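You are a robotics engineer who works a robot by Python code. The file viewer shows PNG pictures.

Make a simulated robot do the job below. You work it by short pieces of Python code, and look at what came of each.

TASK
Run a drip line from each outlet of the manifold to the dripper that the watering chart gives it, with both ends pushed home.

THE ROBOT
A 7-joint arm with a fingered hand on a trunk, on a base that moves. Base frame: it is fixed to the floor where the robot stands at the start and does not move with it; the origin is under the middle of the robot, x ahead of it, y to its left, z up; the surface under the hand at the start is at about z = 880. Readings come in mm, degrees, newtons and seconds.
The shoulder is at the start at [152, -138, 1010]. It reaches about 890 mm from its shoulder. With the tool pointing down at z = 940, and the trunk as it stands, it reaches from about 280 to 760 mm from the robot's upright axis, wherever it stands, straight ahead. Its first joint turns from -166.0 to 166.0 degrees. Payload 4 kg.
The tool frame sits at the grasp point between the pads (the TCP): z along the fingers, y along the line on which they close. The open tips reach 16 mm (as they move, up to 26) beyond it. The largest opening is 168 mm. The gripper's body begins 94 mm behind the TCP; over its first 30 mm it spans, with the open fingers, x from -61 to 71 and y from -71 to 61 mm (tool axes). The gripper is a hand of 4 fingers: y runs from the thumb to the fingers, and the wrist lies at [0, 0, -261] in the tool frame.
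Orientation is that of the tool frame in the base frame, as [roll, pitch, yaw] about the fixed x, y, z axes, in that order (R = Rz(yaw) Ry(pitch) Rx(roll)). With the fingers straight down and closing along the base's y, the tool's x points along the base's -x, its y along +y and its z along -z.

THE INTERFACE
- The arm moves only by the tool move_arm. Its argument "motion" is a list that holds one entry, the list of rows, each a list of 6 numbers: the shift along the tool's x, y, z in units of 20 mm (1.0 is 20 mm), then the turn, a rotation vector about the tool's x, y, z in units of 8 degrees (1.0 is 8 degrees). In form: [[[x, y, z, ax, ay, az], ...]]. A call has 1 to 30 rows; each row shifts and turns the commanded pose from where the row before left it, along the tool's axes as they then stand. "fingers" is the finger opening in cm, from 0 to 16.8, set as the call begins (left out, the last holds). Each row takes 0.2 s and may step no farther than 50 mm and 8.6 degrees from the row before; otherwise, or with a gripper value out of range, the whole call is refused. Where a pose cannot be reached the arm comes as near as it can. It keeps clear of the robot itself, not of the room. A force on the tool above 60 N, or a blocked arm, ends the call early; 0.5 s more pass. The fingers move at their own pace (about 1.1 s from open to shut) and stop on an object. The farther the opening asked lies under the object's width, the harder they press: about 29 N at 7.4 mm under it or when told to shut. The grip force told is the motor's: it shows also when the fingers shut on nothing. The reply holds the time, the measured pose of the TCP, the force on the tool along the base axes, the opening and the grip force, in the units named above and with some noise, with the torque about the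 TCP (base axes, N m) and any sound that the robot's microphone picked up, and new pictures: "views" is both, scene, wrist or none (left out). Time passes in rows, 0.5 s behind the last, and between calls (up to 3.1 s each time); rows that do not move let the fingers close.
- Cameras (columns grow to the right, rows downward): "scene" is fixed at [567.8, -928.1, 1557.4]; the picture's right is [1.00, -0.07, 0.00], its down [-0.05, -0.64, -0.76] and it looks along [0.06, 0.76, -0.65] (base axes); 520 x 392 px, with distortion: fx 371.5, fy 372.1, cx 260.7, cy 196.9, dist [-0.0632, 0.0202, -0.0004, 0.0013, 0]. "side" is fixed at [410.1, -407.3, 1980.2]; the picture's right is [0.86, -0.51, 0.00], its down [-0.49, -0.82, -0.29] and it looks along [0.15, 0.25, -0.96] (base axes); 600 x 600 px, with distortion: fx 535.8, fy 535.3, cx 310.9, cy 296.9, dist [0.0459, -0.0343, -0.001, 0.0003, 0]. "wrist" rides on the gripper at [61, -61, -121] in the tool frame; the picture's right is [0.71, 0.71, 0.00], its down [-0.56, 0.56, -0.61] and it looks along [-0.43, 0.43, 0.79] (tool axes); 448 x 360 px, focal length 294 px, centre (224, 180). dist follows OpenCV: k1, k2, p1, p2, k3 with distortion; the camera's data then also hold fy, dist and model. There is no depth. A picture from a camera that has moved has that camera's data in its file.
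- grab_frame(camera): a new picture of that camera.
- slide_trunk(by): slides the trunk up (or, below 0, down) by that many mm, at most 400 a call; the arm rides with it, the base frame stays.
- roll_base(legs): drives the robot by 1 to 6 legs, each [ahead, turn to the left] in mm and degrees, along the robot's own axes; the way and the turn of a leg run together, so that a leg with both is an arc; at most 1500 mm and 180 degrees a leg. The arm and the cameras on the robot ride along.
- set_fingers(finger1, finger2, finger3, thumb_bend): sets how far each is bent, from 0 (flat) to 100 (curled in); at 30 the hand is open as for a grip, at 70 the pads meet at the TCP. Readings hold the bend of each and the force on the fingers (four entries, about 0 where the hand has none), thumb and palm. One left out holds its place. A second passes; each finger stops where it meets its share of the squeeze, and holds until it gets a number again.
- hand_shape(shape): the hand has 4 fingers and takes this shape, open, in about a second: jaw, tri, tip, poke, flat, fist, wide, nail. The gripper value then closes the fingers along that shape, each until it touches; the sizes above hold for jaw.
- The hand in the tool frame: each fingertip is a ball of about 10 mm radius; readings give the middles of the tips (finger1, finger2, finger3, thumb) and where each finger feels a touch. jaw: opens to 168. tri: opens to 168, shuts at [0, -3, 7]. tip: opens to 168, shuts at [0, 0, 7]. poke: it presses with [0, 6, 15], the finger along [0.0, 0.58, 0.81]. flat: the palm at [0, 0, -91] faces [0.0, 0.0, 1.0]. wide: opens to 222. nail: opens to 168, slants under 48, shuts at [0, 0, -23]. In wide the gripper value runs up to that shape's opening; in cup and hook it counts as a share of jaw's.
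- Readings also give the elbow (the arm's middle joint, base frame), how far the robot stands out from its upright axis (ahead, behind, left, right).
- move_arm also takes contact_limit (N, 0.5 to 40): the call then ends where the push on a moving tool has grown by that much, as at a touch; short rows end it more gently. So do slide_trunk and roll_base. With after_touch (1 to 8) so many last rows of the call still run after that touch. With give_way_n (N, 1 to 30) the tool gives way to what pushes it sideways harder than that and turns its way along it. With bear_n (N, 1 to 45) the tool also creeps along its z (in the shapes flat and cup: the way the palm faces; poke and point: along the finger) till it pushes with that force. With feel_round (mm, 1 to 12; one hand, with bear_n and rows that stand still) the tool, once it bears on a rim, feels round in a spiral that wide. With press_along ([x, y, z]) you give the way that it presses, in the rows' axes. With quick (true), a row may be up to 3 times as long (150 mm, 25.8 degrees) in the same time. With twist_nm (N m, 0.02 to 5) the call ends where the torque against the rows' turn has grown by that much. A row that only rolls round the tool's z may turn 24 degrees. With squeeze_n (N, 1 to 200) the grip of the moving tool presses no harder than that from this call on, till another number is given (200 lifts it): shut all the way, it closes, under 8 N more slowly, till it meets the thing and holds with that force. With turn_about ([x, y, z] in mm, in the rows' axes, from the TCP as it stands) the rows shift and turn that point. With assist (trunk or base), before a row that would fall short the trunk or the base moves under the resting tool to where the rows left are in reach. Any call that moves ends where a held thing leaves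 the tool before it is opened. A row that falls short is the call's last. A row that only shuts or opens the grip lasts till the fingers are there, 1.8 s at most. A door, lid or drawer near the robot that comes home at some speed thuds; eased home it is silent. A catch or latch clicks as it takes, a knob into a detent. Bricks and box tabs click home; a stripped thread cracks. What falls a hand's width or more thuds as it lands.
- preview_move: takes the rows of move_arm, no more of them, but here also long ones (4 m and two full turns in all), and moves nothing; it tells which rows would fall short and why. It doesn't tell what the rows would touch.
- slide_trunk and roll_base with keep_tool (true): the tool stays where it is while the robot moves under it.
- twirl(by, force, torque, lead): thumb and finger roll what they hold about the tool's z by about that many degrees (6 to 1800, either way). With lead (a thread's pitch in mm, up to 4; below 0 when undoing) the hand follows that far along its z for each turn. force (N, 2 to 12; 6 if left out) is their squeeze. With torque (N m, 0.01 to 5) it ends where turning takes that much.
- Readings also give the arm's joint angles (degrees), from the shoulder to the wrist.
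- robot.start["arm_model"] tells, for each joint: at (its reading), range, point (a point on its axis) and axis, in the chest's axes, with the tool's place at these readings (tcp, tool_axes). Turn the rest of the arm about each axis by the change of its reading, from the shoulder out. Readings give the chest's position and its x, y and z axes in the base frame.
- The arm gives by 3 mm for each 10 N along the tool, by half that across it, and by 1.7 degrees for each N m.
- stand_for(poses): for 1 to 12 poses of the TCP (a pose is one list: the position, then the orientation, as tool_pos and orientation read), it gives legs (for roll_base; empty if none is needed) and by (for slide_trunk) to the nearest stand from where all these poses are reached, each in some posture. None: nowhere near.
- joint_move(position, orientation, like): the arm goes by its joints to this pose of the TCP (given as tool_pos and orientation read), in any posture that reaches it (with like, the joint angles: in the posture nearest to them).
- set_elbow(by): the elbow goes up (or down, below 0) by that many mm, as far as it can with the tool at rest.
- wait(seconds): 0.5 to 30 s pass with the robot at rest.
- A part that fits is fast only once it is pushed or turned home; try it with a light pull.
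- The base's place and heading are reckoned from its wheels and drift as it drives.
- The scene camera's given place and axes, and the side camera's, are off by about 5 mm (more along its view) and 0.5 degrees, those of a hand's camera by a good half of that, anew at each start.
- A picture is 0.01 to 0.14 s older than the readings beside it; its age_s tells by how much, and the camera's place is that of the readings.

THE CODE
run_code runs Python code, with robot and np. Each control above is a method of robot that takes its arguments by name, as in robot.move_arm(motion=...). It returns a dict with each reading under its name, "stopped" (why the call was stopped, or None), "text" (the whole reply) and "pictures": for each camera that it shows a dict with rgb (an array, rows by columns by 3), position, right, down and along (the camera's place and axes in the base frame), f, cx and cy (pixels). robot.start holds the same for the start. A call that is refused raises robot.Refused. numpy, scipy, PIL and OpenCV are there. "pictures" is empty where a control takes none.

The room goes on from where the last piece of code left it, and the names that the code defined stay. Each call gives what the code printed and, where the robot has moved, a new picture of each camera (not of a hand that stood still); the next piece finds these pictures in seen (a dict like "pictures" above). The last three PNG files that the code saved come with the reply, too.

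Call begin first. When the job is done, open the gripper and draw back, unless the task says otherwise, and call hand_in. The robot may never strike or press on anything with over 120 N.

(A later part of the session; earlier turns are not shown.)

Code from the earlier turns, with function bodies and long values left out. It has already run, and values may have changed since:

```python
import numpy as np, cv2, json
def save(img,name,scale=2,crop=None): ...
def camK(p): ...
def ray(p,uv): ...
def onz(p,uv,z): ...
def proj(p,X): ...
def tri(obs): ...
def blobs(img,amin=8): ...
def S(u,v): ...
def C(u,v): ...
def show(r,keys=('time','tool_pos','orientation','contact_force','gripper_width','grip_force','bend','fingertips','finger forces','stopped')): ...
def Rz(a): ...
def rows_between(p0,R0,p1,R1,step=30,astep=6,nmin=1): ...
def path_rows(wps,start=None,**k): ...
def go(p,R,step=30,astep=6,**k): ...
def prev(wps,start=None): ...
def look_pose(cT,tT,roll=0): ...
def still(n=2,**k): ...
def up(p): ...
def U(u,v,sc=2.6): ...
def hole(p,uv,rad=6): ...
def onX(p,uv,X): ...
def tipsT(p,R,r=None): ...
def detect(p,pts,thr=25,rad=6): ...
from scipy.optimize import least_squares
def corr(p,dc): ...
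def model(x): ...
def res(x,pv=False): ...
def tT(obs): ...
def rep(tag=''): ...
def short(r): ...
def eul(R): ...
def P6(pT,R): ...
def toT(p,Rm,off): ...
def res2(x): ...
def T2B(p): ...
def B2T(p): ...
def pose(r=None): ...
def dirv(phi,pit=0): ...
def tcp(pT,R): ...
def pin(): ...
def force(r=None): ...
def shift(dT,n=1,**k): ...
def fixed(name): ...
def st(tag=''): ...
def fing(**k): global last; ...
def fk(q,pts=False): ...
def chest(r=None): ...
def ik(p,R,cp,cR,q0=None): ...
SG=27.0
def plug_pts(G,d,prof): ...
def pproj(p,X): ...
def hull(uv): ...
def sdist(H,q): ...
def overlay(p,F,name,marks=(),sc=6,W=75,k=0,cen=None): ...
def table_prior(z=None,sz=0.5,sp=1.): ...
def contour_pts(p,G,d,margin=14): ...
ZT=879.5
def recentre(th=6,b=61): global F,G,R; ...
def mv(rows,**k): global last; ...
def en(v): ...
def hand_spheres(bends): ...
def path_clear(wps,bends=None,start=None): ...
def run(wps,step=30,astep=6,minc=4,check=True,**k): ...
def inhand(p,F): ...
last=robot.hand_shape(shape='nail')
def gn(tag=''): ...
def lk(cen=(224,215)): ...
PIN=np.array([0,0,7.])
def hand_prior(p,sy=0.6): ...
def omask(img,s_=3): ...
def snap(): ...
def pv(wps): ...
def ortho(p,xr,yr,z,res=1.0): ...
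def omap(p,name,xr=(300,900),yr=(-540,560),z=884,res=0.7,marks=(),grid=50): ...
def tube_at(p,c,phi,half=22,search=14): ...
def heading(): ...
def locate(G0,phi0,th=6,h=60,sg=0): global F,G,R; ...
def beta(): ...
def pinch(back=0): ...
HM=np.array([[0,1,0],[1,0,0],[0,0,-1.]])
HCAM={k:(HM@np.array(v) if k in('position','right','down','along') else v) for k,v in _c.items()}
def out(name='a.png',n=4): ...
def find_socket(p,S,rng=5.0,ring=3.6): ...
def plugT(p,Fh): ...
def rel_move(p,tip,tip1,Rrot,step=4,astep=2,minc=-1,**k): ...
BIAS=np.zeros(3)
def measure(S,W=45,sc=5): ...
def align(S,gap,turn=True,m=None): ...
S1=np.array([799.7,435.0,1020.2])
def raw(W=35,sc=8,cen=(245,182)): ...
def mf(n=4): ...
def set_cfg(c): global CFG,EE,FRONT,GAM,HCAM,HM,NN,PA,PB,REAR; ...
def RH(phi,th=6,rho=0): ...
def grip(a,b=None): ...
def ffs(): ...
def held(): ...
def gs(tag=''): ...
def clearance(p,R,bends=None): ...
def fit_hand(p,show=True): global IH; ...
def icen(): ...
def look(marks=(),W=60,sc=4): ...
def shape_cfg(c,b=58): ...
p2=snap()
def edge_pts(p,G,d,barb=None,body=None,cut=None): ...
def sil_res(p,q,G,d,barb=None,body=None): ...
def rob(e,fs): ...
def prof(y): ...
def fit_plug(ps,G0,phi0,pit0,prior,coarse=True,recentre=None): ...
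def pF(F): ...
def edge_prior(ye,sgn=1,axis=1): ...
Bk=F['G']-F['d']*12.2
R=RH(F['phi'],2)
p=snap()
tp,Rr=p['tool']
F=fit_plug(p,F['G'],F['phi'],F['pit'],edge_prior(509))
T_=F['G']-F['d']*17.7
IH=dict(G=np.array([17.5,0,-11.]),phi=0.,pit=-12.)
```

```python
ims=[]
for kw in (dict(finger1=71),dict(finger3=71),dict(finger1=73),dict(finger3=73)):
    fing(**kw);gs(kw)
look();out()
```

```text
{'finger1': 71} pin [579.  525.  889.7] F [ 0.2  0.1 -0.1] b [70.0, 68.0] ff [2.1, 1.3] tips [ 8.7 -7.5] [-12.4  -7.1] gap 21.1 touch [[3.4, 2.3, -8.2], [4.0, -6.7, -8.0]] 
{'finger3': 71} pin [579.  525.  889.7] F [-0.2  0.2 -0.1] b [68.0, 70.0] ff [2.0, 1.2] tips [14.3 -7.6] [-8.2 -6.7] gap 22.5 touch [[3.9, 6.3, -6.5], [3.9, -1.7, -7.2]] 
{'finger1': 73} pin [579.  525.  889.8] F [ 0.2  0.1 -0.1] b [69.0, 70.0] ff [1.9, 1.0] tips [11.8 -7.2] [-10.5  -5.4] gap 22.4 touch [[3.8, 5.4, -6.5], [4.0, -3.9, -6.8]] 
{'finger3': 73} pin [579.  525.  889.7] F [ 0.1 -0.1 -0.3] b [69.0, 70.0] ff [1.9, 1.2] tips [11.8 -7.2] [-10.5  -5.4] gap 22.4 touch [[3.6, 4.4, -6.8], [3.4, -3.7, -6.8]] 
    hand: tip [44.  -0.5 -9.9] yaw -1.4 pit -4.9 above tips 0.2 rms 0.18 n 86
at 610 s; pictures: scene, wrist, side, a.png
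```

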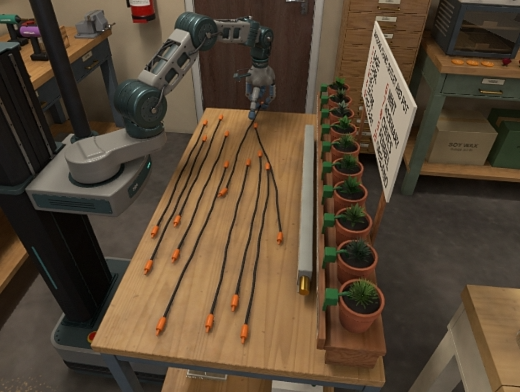

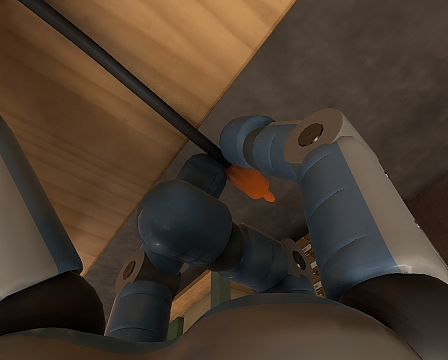

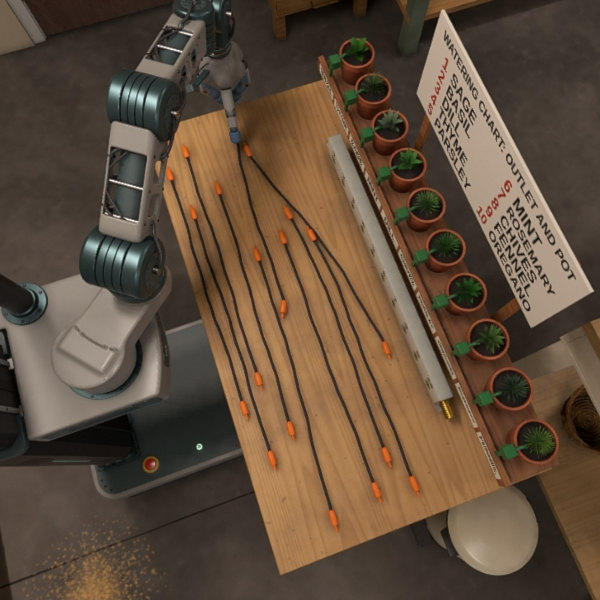

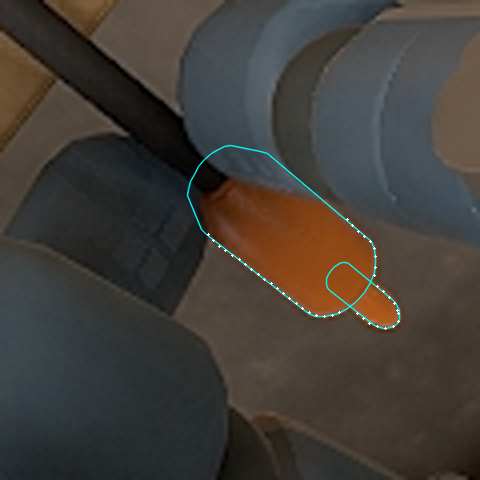

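```python
def held():
    t=np.array(last['fingertips']);return np.linalg.norm(t[PA]-t[PB])>19
def icen(): return (250,185) if CFG=='F' else (200,185)
ims=[]
for wp in [([578,505,935],82,6,0),([580,475,1000],75,6,0),([610,455,1021],50,6,12),([660,440,1021],20,6,25),([715,436,1021],0,6,38)]:
    run([(np.array(wp[0],float),RH(*wp[1:]))],step=10,astep=3.5);gs()
    if not held(): break
    p,Fh=look(W=70,sc=3)
out()
```

```text
pin [579.  505.1 935.7] F [-0.4  0.7 -0.2] b [69.0, 70.0] ff [2.1, 1.1] tips [11.8 -7.2] [-10.5  -5.4] gap 22.4 touch [[3.8, 4.9, -6.9], [3.2, -4.1, -7.5]] 
    hand: tip [44.2 -0.6 -9.7] yaw -1.6 pit -4.1 above tips -0.2 rms 0.16 n 88
 pin [ 580.5  474.3 1000.6] F [ 0.4  0.2 -0.8] b [69.0, 70.0] ff [1.9, 1.1] tips [11.8 -7.2] [-10.5  -5.4] gap 22.4 touch [[4.3, 4.5, -6.9], [3.7, -4.7, -7.1]] 
    hand: tip [44.3 -0.8 -9.5] yaw -1.8 pit -3.7 above tips -0.3 rms 0.16 n 91
 pin [ 608.8  454.6 1019.5] F [-0.3 -0.5  0.1] b [69.0, 70.0] ff [2.1, 1.1] tips [11.8 -7.2] [-10.5  -5.4] gap 22.4 touch [[3.7, 4.6, -7.4], [4.3, -3.5, -6.9]] 
    hand: tip [44.3 -0.1 -9.1] yaw -1.0 pit -3.8 above tips 0.1 rms 0.20 n 99
 pin [ 659.9  439.8 1023.9] F [ 0.6 -0.1 -0.8] b [69.0, 70.0] ff [2.4, 0.9] tips [11.8 -7.2] [-10.5  -5.4] gap 22.4 touch [[3.6, 5.1, -7.1], [4.0, -3.6, -7.7]] 
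    hand: tip [44.9  0.4 -9.9] yaw -0.3 pit -4.0 above tips -0.5 rms 0.26 n 95
 pin [ 714.6  434.3 1020.3] F [-0.3  0.3 -0.7] b [69.0, 70.0] ff [2.5, 1.0] tips [11.8 -7.2] [-10.5  -5.4] gap 22.4 touch [[4.4, 4.9, -6.4], [4.2, -3.6, -7.2]] 
    hand: tip [ 44.9   0.4 -10. ] yaw -0.3 pit -4.4 above tips -0.2 rms 0.35 n 86
at 623 s; pictures: scene, wrist, side, a.png
```

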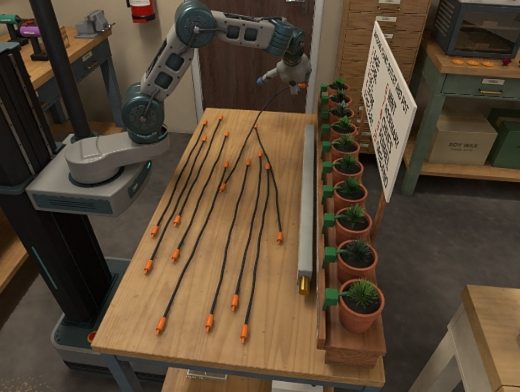

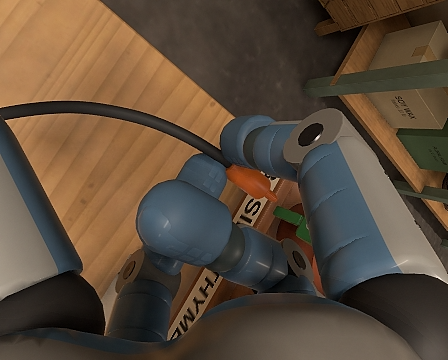

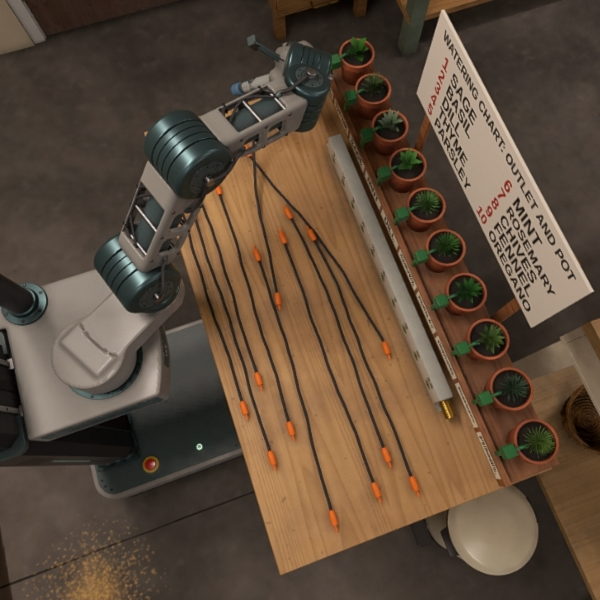

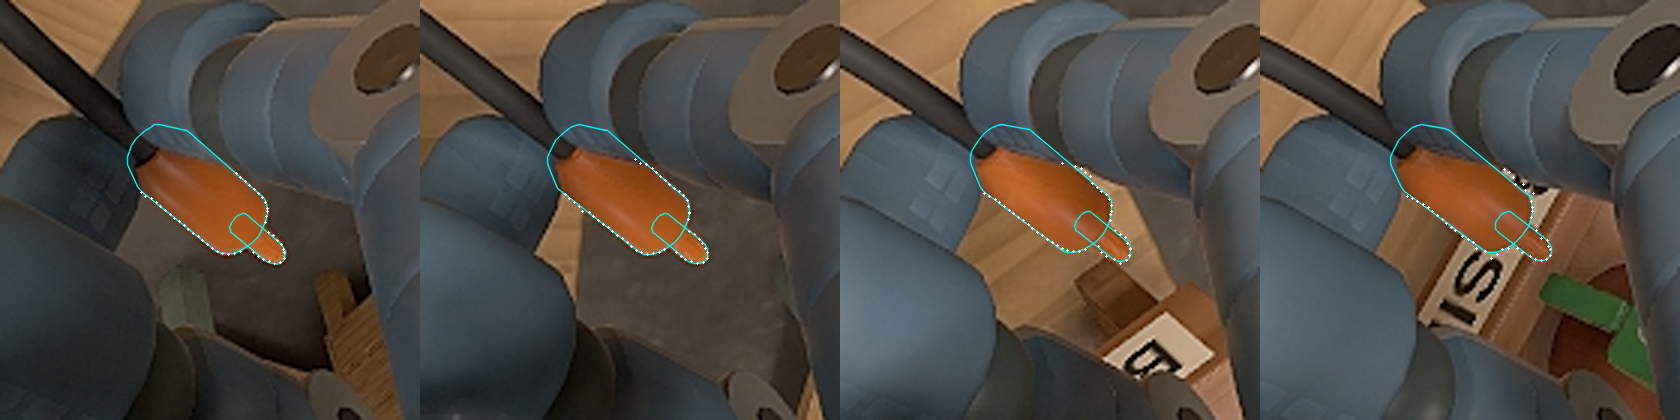

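```python
import inspect
print(IH, BIAS, S1)
st()
```

```text
{'G': array([17.9,  0.6, -7.9]), 'phi': np.float64(-0.3345069454685827), 'pit': np.float64(-4.446816317921432), 'd': array([ 1. , -0. , -0.1]), 'tip': array([ 44.9,   0.4, -10. ]), 'rms': np.float64(0.3524279519711991), 'n': 86, 'Q': [array([[276.2, 197.7],
       [276.5, 198.6],
       [276.5, 199.6],
       [275.9, 200.4],
       [275.1, 201. ],
       [274.2, 201.3],
       [273.2, 201.2],
       [272.3, 201. ],
       [271.3, 201. ],
       [270.6, 200.3],
       [269.6, 200. ],
       [268. , 198.9],
       [266.9, 198.7],
       [266.2, 197.9],
       [265.3, 197.4],
       [271.2, 190.3],
       [271.5, 191.4],
       [272.1, 192.3],
       [273.3, 194.1],
       [275.1, 193.4],
       [275.3, 194.7],
       [275.3, 195.9],
       [275.6, 196.8],
       [276. , 197.4],
       [270.3, 185.1],
       [270.2, 186. ],
       [269.9, 187. ],
       [269.5, 187.9],
       [262.4, 197.2],
       [261.4, 197.5],
       [260.5, 197.8],
       [259.6, 198.3],
       [258.8, 199.3],
       [257.8, 200.6],
       [256.6, 200.7],
       [255.6, 198.4],
       [254.6, 198.5],
       [253.4, 198.5],
       [251.7, 197.2],
       [251.3, 196.2],
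       [250.6, 195.5],
       [249.8, 194.8],
       [248.9, 194.4],
       [248.4, 193.3],
       [247.1, 193.4],
       [245.6, 192.1],
       [244.8, 191.5],
       [244. , 190.9],
       [243.2, 190.2],
       [242.6, 189.4],
       [241.8, 188.9],
       [240.9, 188.3],
       [240.3, 187.5],
       [239.5, 186.8],
       [238.8, 186.2],
       [237.9, 185.7],
       [237.1, 185.1],
       [236.4, 184.4],
       [235.6, 183.8],
       [234.8, 183.1],
       [233.9, 182.7],
       [232.9, 182.3],
       [232.1, 181.7],
       [231.3, 181.2],
       [230.4, 180.6],
       [229.4, 180.3],
       [228.5, 179.8],
       [227.9, 178.9],
       [261.1, 170.9],
       [262. , 171.5],
       [262.7, 172.2],
       [263.5, 172.7],
       [264.1, 173.6],
       [264. , 175.3],
       [264.6, 176.2],
       [266.1, 175.9],
       [267.3, 176.1],
       [267.1, 177.8],
       [268.1, 178.2],
       [269.8, 177.9],
       [270.6, 178.9],
       [269.1, 181.1],
       [269.9, 181.8],
       [270.2, 182.7],
       [270.3, 183.7],
       [270.4, 184.7]])], 'dz': np.float64(-0.18883097865693443)} [0. 0. 0.] [ 799.7  435.  1020.2]
 pin [ 714.5  434.1 1020.6] F [ 0.7 -0.  -0.2] bend [69.0, 100.0, 70.0, 4.0] ff [2.4, 0.1, 1.0, 0.0, 0.0, 0.0] j [-30, 11, 30, 82, -44, 38, 59] chest 1087.2
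at 623 s; pictures: none, as the robot has not moved
```

```python
S1=np.array([801.7,435.6,1017.1])
p=snap();save(p['rgb'],'a.png',2)
s=fixed('scene');save(s['rgb'],'b.png',2)
print(PIN,GAM,HM); print(p['tips'])
```

```text
[0. 0. 7.] 90 [[ 0.  1.  0.]
 [ 1. -0.  0.]
 [ 0.  0. -1.]]
[[  11.8   -0.5    7.2]
 [  -0.1  -23.9  -53.3]
 [ -10.5    0.     5.4]
 [   0.  -123.2  -12. ]]
at 623 s; pictures: scene, wrist, side, a.png, b.png
```

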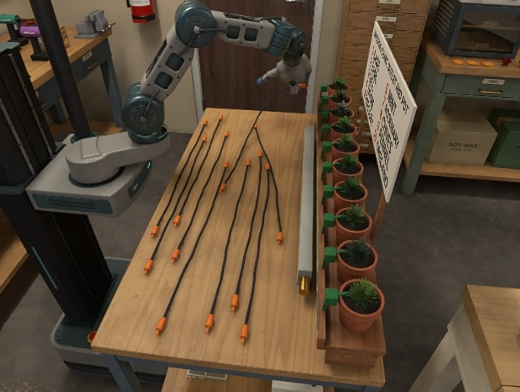

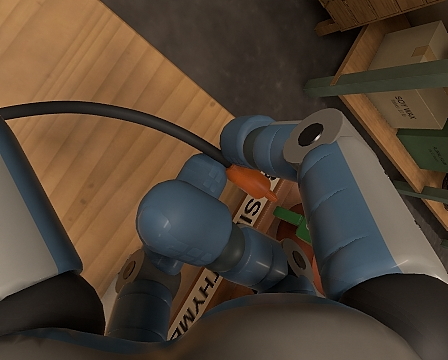

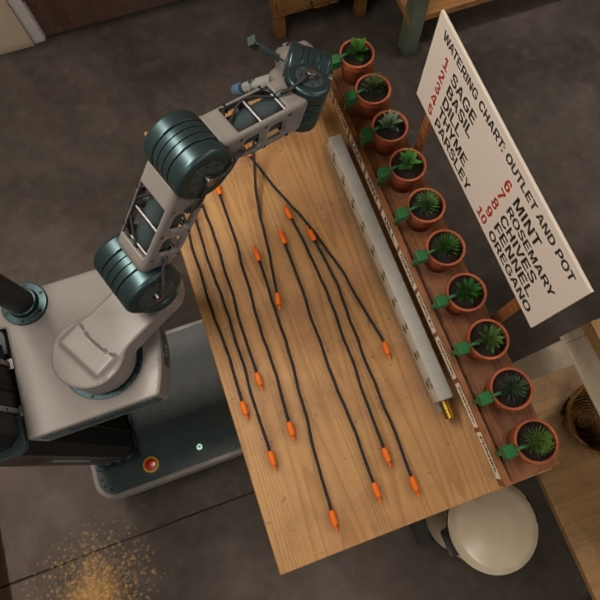

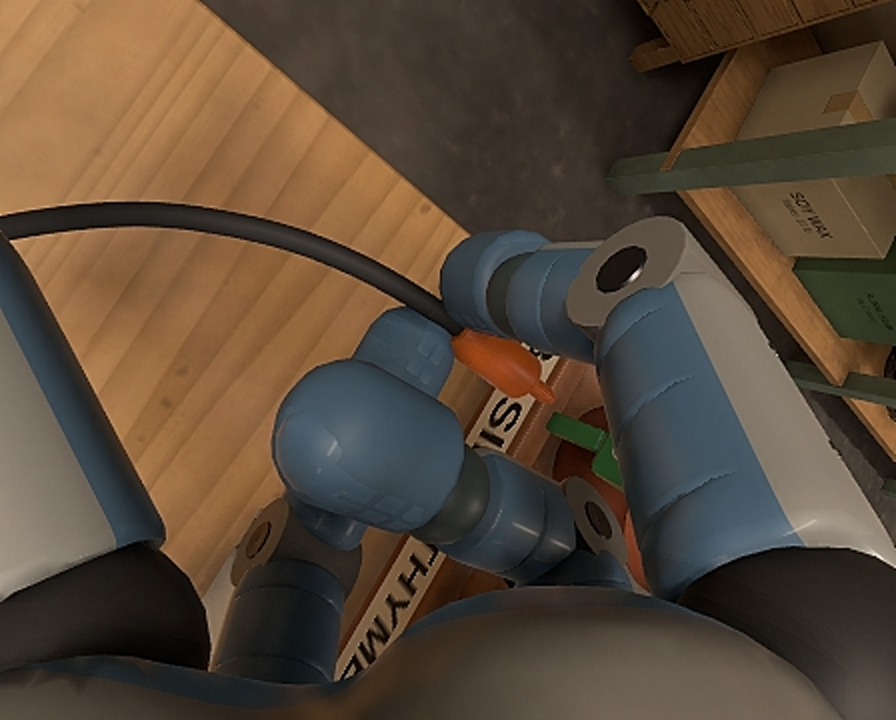

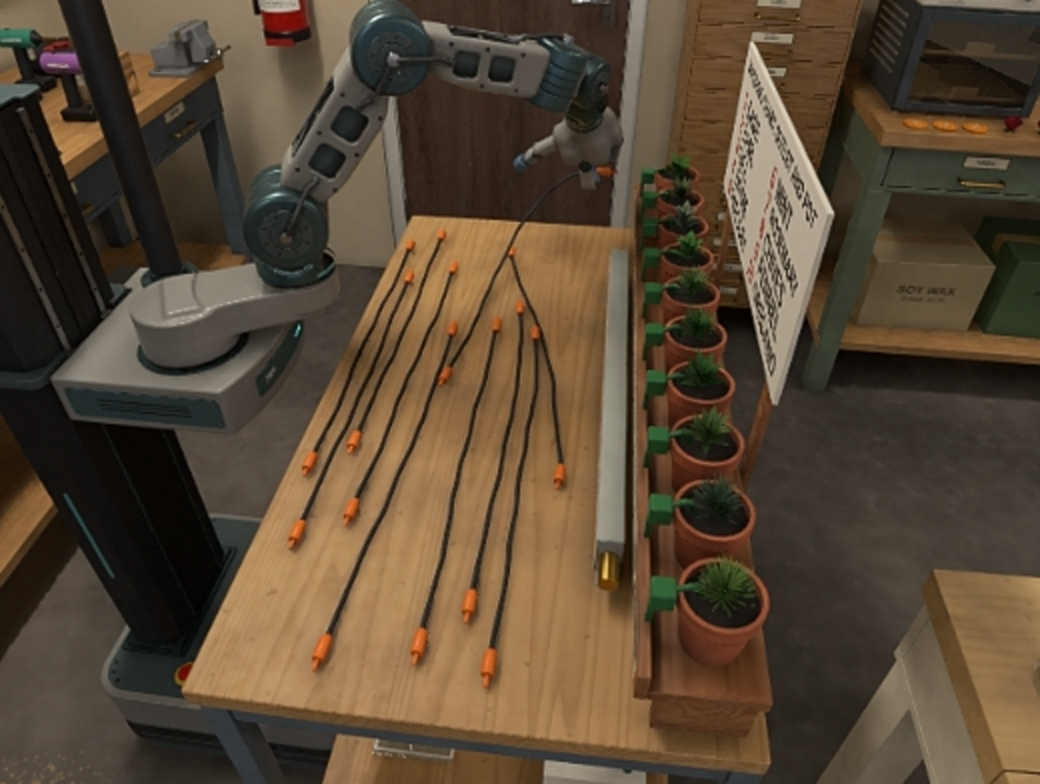

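```python
def measure(S,W=40,sc=6):
    p=snap();Fh,q=fit_hand(p,show=False);tp,Rr=p['tool']
    if Fh is None or Fh['rms']>0.95: print('   (poor plug fit, using last)',Fh and Fh['rms']);Fh=dict(IH)
    tip,d=plugT(p,Fh);Sm,sc_=find_socket(p,S)
    cen=np.round(pproj(q,Fh['tip']-Fh['d']*8))
    ims.append(overlay(q,Fh if 'Q' in Fh else None,None,marks=[HM@Rr.T@(Sm-tp)],sc=sc,cen=cen,W=W))
    print('   tip-socket',tip-Sm,'dir yaw %.1f pit %.1f'%(np.degrees(np.arctan2(d[1],d[0])),np.degrees(np.arcsin(d[2]))),'| socket-model',Sm-S,'score %.0f'%sc_,'| hand tip',Fh['tip'],'pit %.1f dz %.1f rms %.2f'%(Fh['pit'],Fh['dz'],Fh['rms']),'ff',last['finger forces'][0:3:2])
    return p,Fh,tip,d,Sm,sc_
ims.clear()
m=measure(S1)
p,Fh,tip,d,Sm,sc_=m
align(S1,16,m=(p,Fh,tip,d,S1,0));st()
m=measure(S1);raw(40,6,(272,196));out(n=3)
```

```text
tip-socket [-41.9  -1.5   3.9] dir yaw -1.4 pit 0.5 | socket-model [ 0.  -0.6  1.1] score 8 | hand tip [ 44.8   0.4 -10.1] pit -4.7 dz -0.1 rms 0.35 ff [2.4, 1.0]
 pin [ 739.9  436.1 1016. ] F [-0.1  0.2  0. ] bend [69.0, 100.0, 70.0, 4.0] ff [2.3, 0.0, 1.1, 0.0, 0.0, 0.0] j [-28, 9, 38, 70, -48, 42, 62] chest 1087.2  
   tip-socket [-10.3   2.6  -0.6] dir yaw 4.1 pit -2.1 | socket-model [0.  0.4 2.5] score 55 | hand tip [ 50.5   2.3 -10.9] pit -9.1 dz 3.5 rms 0.47 ff [2.3, 1.0]
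at 626 s; pictures: scene, wrist, side, a.png
```

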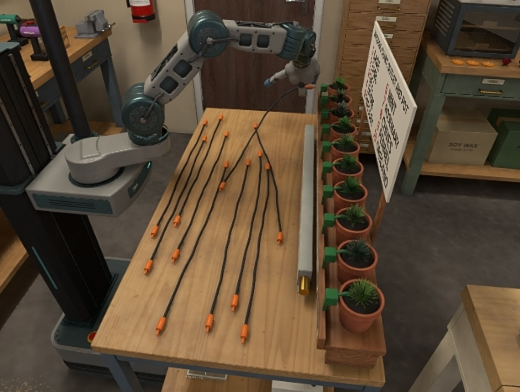

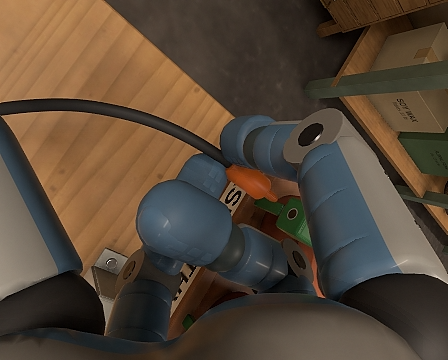

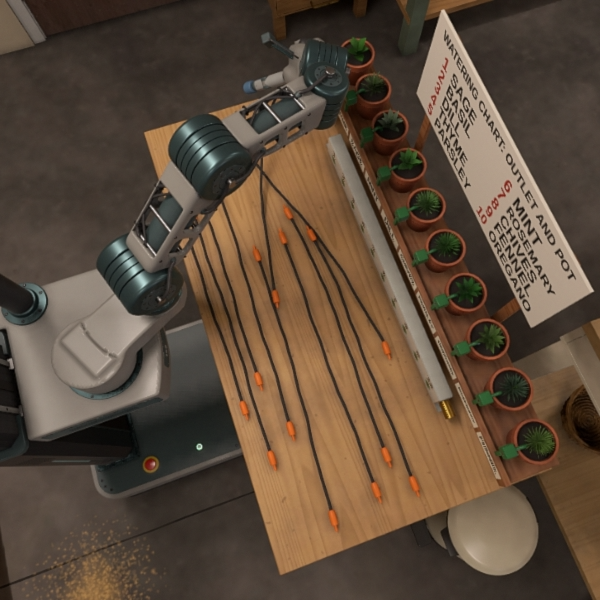

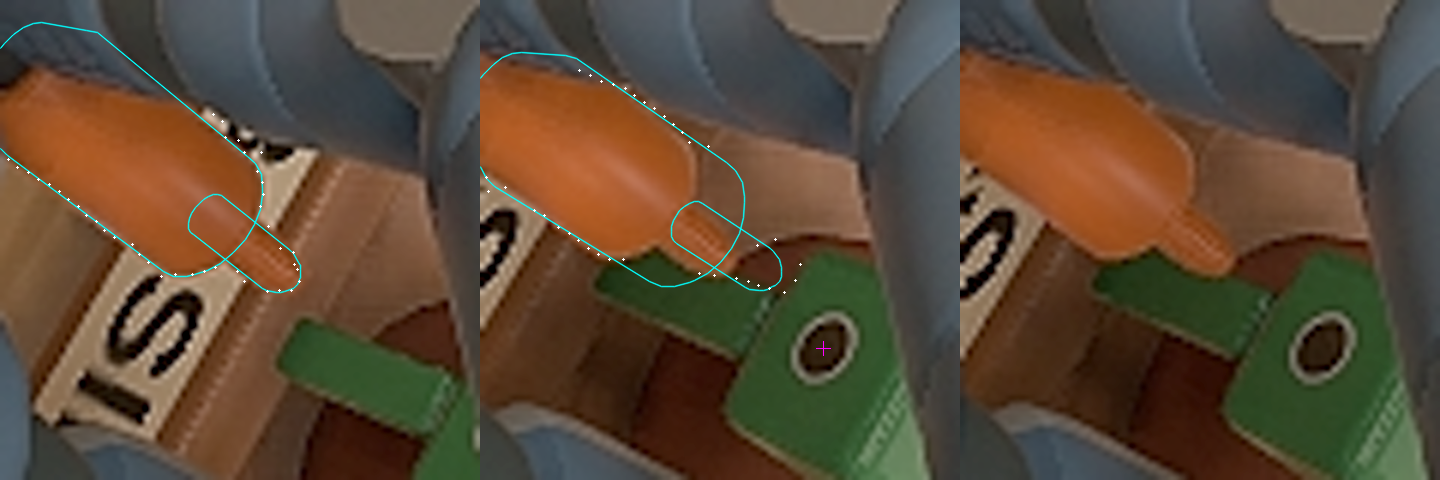

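```python
def mkIH(G,phi,pit):
    G=np.array(G,float);d=dirv(phi,pit);return dict(G=G,phi=phi,pit=pit,d=d,tip=G+SG*d,rms=0,dz=0,n=0,Q=[np.zeros((0,2))])
IH=mkIH([17.9,0.6,-7.9],-0.33,-4.6)
def meas0(S,W=36,sc=7):
    p=snap();q=dict(HCAM);q['rgb']=p['rgb'];Fh=IH;tp,Rr=p['tool']
    tip,d=plugT(p,Fh);Sm,sc_=find_socket(p,S)
    cen=np.round(pproj(q,Fh['tip']-Fh['d']*6))
    ims.append(overlay(q,Fh,None,marks=[HM@Rr.T@(Sm-tp)],sc=sc,cen=cen,W=W))
    print('   tip-socket',tip-Sm,'dir yaw %.1f pit %.1f'%(np.degrees(np.arctan2(d[1],d[0])),np.degrees(np.arcsin(d[2]))),'| socket-model',Sm-S,'score %.0f'%sc_,'ff',last['finger forces'][0:3:2])
    return p,Fh,tip,d,Sm,sc_
ims.clear()
m1=meas0(S1)
align(S1,5,m=m1);st()
m2=meas0(S1);raw(36,7,(272,196));out(n=3)
print(m1[0]['position'],m1[4],m2[0]['position'],m2[4])
```

```text
tip-socket [-16.    0.8  -1.5] dir yaw -0.4 pit 0.1 | socket-model [0.  0.5 2.5] score 54 ff [2.3, 1.0]
 pin [ 750.7  435.4 1017.4] F [-0.6 -0.2 -1.1] bend [69.0, 100.0, 70.0, 4.0] ff [2.4, 0.0, 1.0, 0.1, 0.0, 0.1] j [-26, 8, 41, 64, -51, 43, 65] chest 1087.1  
   tip-socket [-5.7  0.5  1.1] dir yaw 0.2 pit -0.1 | socket-model [ 0.  -0.9  0.2] score 30 ff [2.4, 1.0]
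[ 671.4  409.9 1151.3] [ 801.7  436.1 1019.6] [ 682.4  406.2 1151.9] [ 801.7  434.7 1017.3]
at 628 s; pictures: scene, wrist, side, a.png
```

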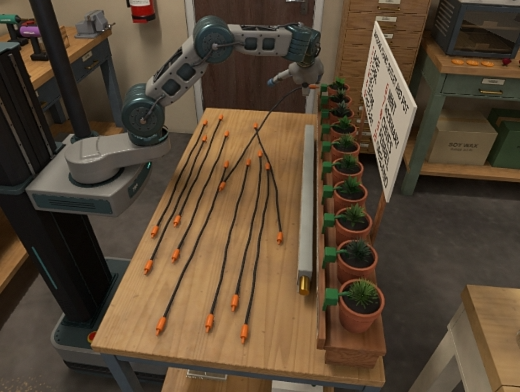

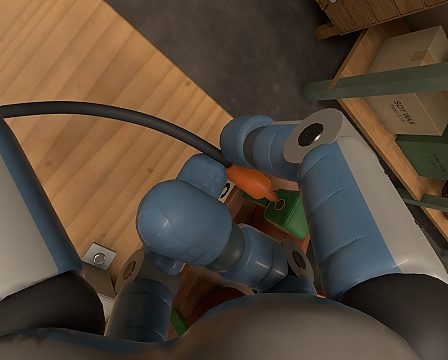

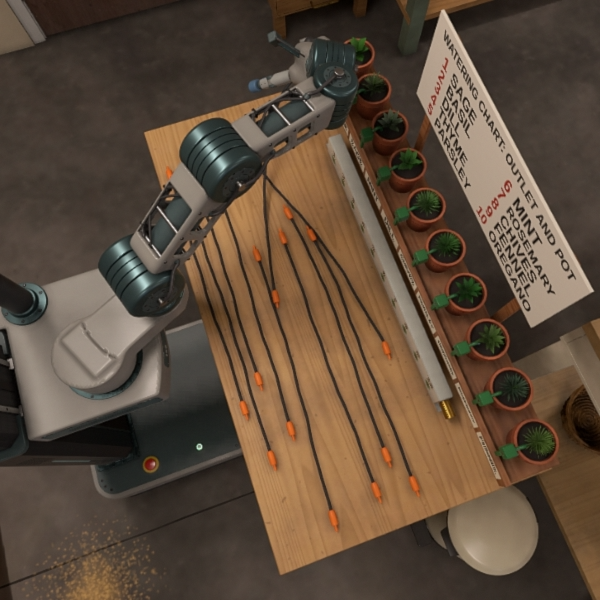

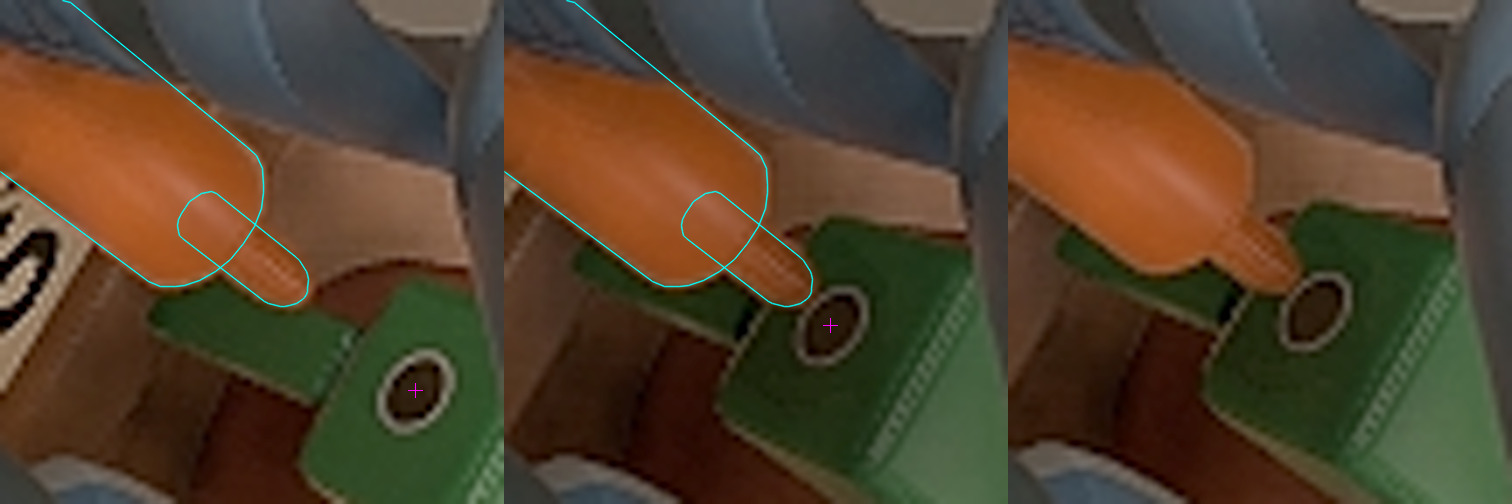

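```python
ims.clear()
shift([1.5,-0.4,-1.0]);m=meas0(S1);f0=mf(3);print(f0);a=pin()
shift([8,0,0],n=16,contact_limit=1.5);st();print('moved',pin()-a,'F',mf(3)-f0)
m=meas0(S1);raw(36,7,(272,196));out(n=3)
```

```text
tip-socket [-3.5 -0.  -1.1] dir yaw 0.3 pit 0.0 | socket-model [ 0.  -0.4  1.4] score 30 ff [2.4, 1.0]
[ 0.2 -0.1 -0.1]
 pin [ 759.4  434.5 1017.3] F [-0.6 -0.3 -0.6] bend [69.0, 100.0, 70.0, 4.0] ff [2.4, 0.1, 1.1, 0.0, 0.0, 0.0] j [-25, 7, 44, 60, -52, 44, 67] chest 1087.2 stopped in row 16: the force on the tool changed by as much as was asked; the commanded pose now lies on the row's line, as far along as the tool got 
moved [ 6.2  0.7 -0.1] F [-0.8 -0.1 -0.1]
   tip-socket [2.1 0.2 0.5] dir yaw 0.2 pit -0.1 | socket-model [ 0.  -0.3  0.7] score 15 ff [2.5, 1.1]
at 635 s; pictures: scene, wrist, side, a.png
```

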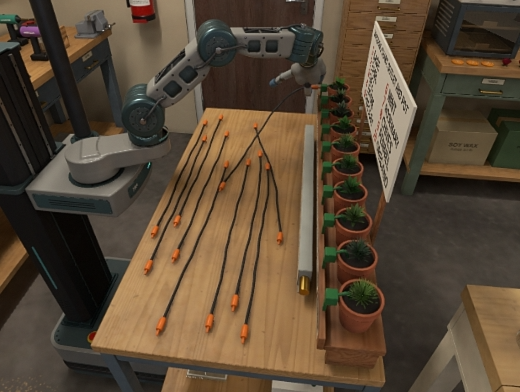

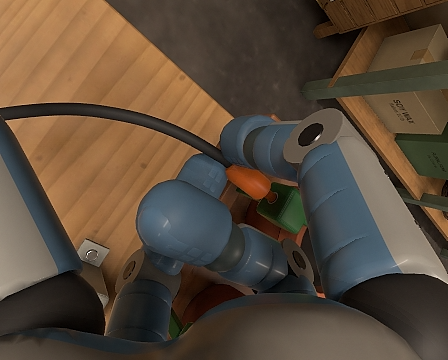

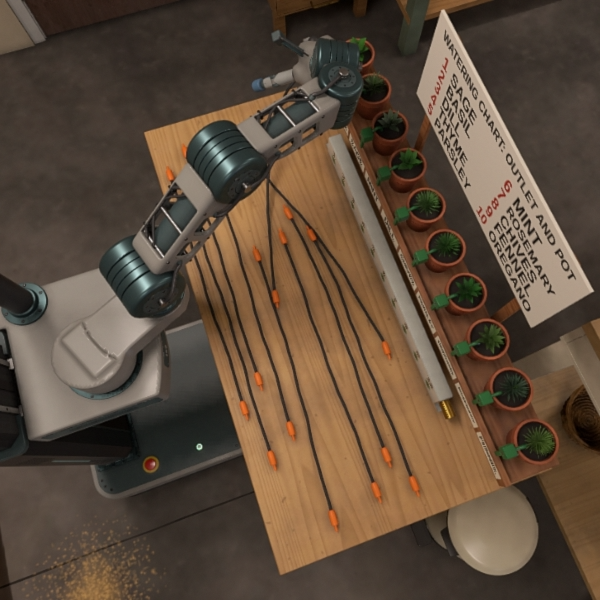

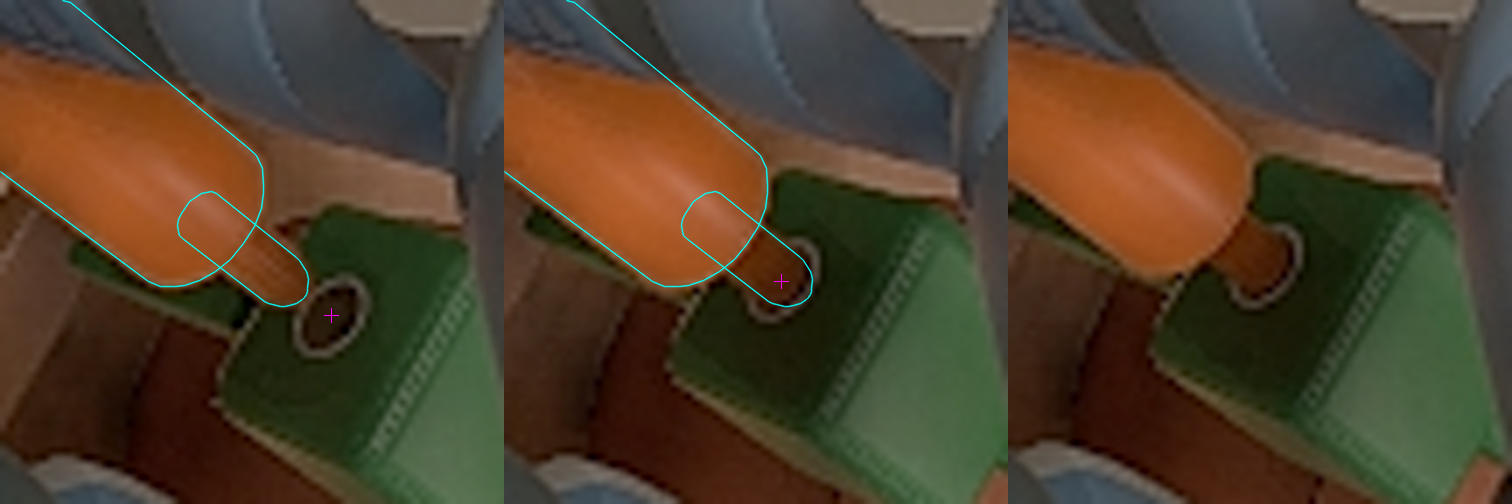

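```python
ims.clear();a=pin()
for i in range(4):
    shift([1.5,0,0],n=2);t=last['text'];s_=last.get('sound');f=mf(3)
    print(i,'moved',pin()-a,'F',f-f0,'ff',last['finger forces'][0:3:2],'bend',last['bend'],s_,last.get('sound'),'tips',np.round(np.array(snap()['tips'])[[0,2]],1).tolist())
    raw(40,5,(268,192))
    if abs(f[0])>9: break
out(n=4);print(t)
```

```text
0 moved [ 0.9  1.5 -0.5] F [-3.1  0.2 -0.3] ff [2.9, 1.4] bend [69.0, 100.0, 70.0, 4.0] None None tips [[11.8, -0.5, 7.2], [-10.5, 0.0, 5.4]]
1 moved [ 0.7  0.4 -0.4] F [-3.8 -0.1 -0.2] ff [3.1, 1.5] bend [69.0, 100.0, 70.0, 4.0] None None tips [[11.8, -0.5, 7.2], [-10.5, 0.0, 5.4]]
2 moved [1.7 0.9 0.4] F [-4.7  0.1 -0.2] ff [3.4, 1.5] bend [69.0, 100.0, 70.0, 4.0] None None tips [[11.8, -0.5, 7.2], [-10.5, 0.0, 5.4]]
3 moved [ 3.5  0.9 -1. ] F [-4.2  0.  -0.3] ff [3.1, 1.7] bend [69.0, 100.0, 70.0, 4.0] None None tips [[11.8, -0.5, 7.2], [-10.5, 0.0, 5.4]]
time: 641.1
tool_pos: [831.1, 277.0, 1022.2]
orientation: [175.2, -38.1, 79.6]
contact_force: [-3.5, 1.0, -1.1]
moment: [-0.04, -0.01, 0.02]
gripper_width: 109.6
grip_force: 2.5
shape: fingers
bend: [69.0, 100.0, 70.0, 4.0]
finger forces: [3.1, 0.1, 1.7, 0.0, 0.0, 0.0]
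fingertips: [[11.8, -0.5, 7.2], [-0.1, -23.9, -53.3], [-10.5, 0.0, 5.4], [-0.2, -121.8, -11.6]]
touch: [[5.3, 3.4, 6.4], -, [-3.9, 2.8, 6.4], -]
joint angles: [-24.6, 6.7, 45.6, 56.3, -53.5, 45.5, 68.5]
elbow: [529.2, 34.0, 1245.3]
joints allow a turn about the tool's z of: [100.0, -270.0]
trunk travel left (down, up): [-571.0, 19.0]
robot x, y, heading: [101.4, -18.8, -11.1]
stands out: [710.0, 263.0, 462.0, 267.0]
chest position: [100.4, -19.7, 1087.2]
chest axes: [[0.9813, -0.1926, 0.0004], [0.1926, 0.9813, 0.0], [-0.0004, 0.0001, 1.0]]
at 642 s; pictures: scene, wrist, side, a.png
```

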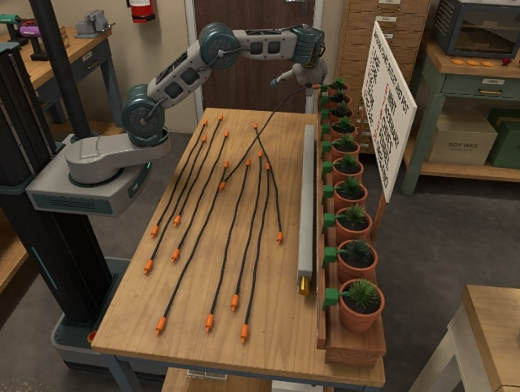

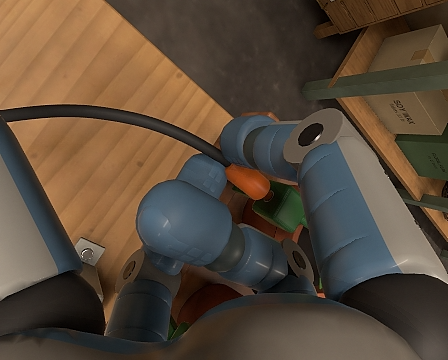

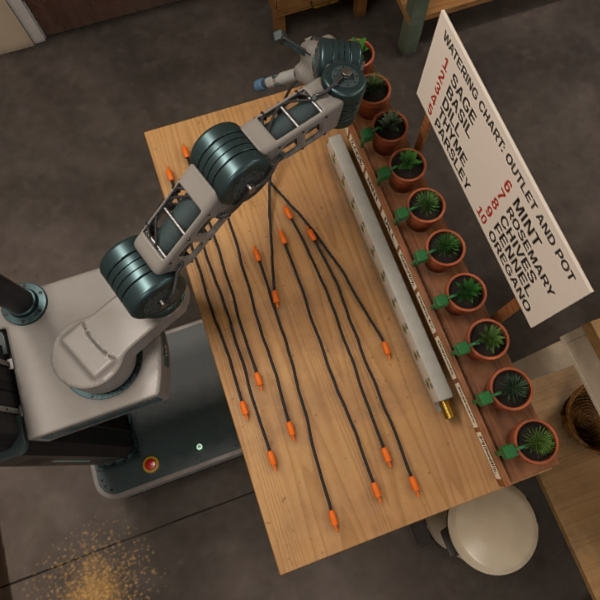

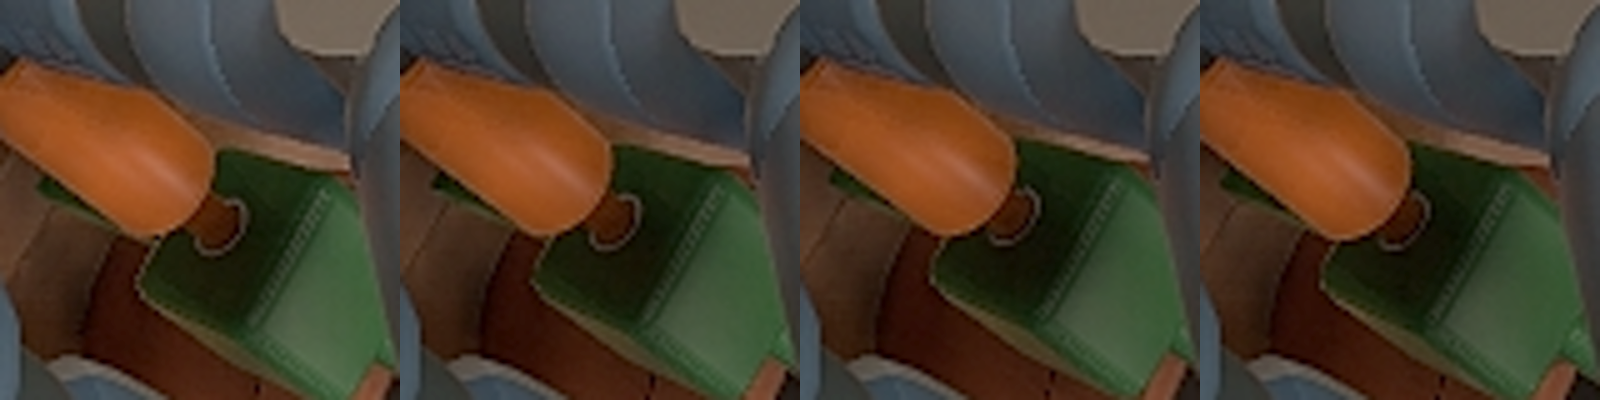

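```python
ims.clear()
for i in range(6):
    shift([2,0,0],n=2);t=last['text'];s_=last.get('sound');f=mf(3)
    print(i,'moved',pin()-a,'F',f-f0,'ff',last['finger forces'][0:3:2],'bend',last['bend'],s_,last.get('sound'),[l for l in t.split('\n') if 'sound' in l or 'click' in l or 'heard' in l])
    raw(40,5,(268,192))
    if abs(f[0])>10: break
out(n=4)
```

```text
0 moved [ 4.3  1.4 -0.5] F [-5.4 -0.3 -0. ] ff [3.5, 2.1] bend [69.0, 100.0, 70.0, 4.0] None None []
1 moved [4.9 2.5 0.4] F [-8.6 -0.6 -0.3] ff [3.5, 3.2] bend [69.0, 100.0, 70.0, 0.0] None None []
2 moved [ 5.   2.2 -1. ] F [-9.9 -0.2 -0.3] ff [3.8, 3.3] bend [69.0, 100.0, 70.0, 0.0] None None []
3 moved [6.4 2.9 1. ] F [-14.   -0.6  -0.1] ff [4.3, 4.7] bend [69.0, 100.0, 70.0, 0.0] None None []
at 650 s; pictures: scene, wrist, side, a.png
```

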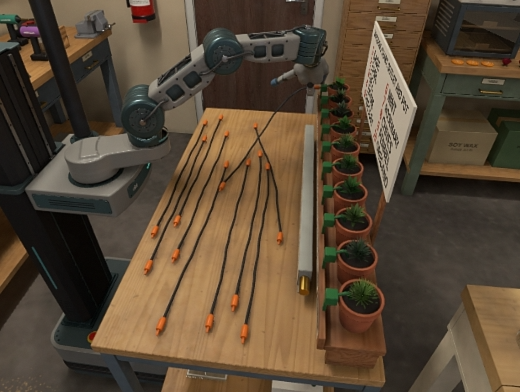

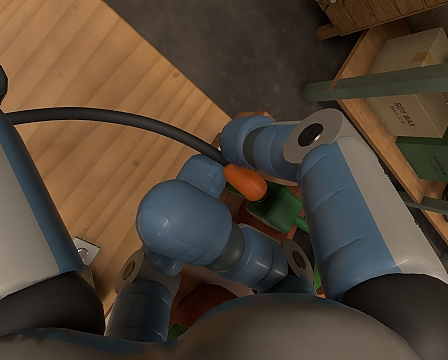

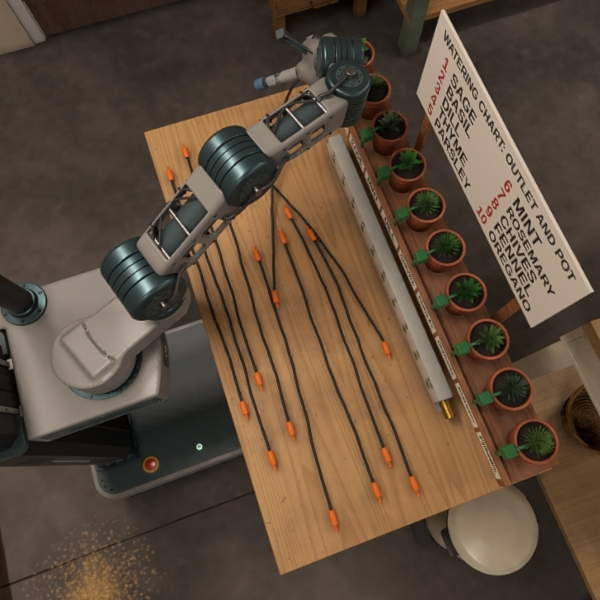

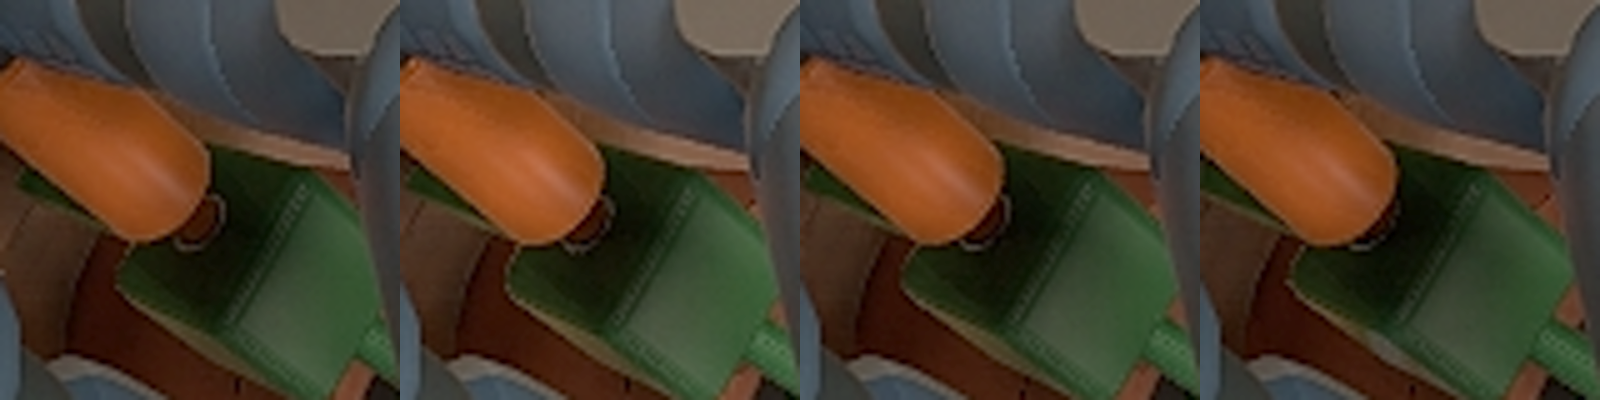

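```python
ims.clear()
shift([0,-2.2,0],n=2);f=mf(3);print('moved',pin()-a,'F',f-f0);raw(40,5,(268,192))
for i in range(3):
    shift([1.8,-0.3,0],n=2);t=last['text'];s_=last.get('sound');f=mf(3)
    print(i,'moved',pin()-a,'F',f-f0,'ff',last['finger forces'][0:3:2],'bend',last['bend'],s_,last.get('sound'),[l for l in t.split('\n') if 'sound' in l or 'click' in l or 'heard' in l])
    raw(40,5,(268,192))
    if abs(f[0])>20: break
out(n=4)
```

```text
moved [ 9.5 -0.4  0.4] F [-8.7  0.5  0.1]
0 moved [11.  0. -0.] F [-9.5  0.5  0. ] ff [5.7, 3.2] bend [69.0, 100.0, 70.0, 0.0] None None []
1 moved [11.4  0.4  0.4] F [-12.    0.1  -0.1] ff [5.8, 4.0] bend [69.0, 100.0, 70.0, 0.0] None None []
2 moved [11.1  2.  -0.1] F [-15.   -0.8  -0.2] ff [6.0, 5.1] bend [69.0, 100.0, 70.0, 0.0] None None []
at 656 s; pictures: scene, wrist, side, a.png
```

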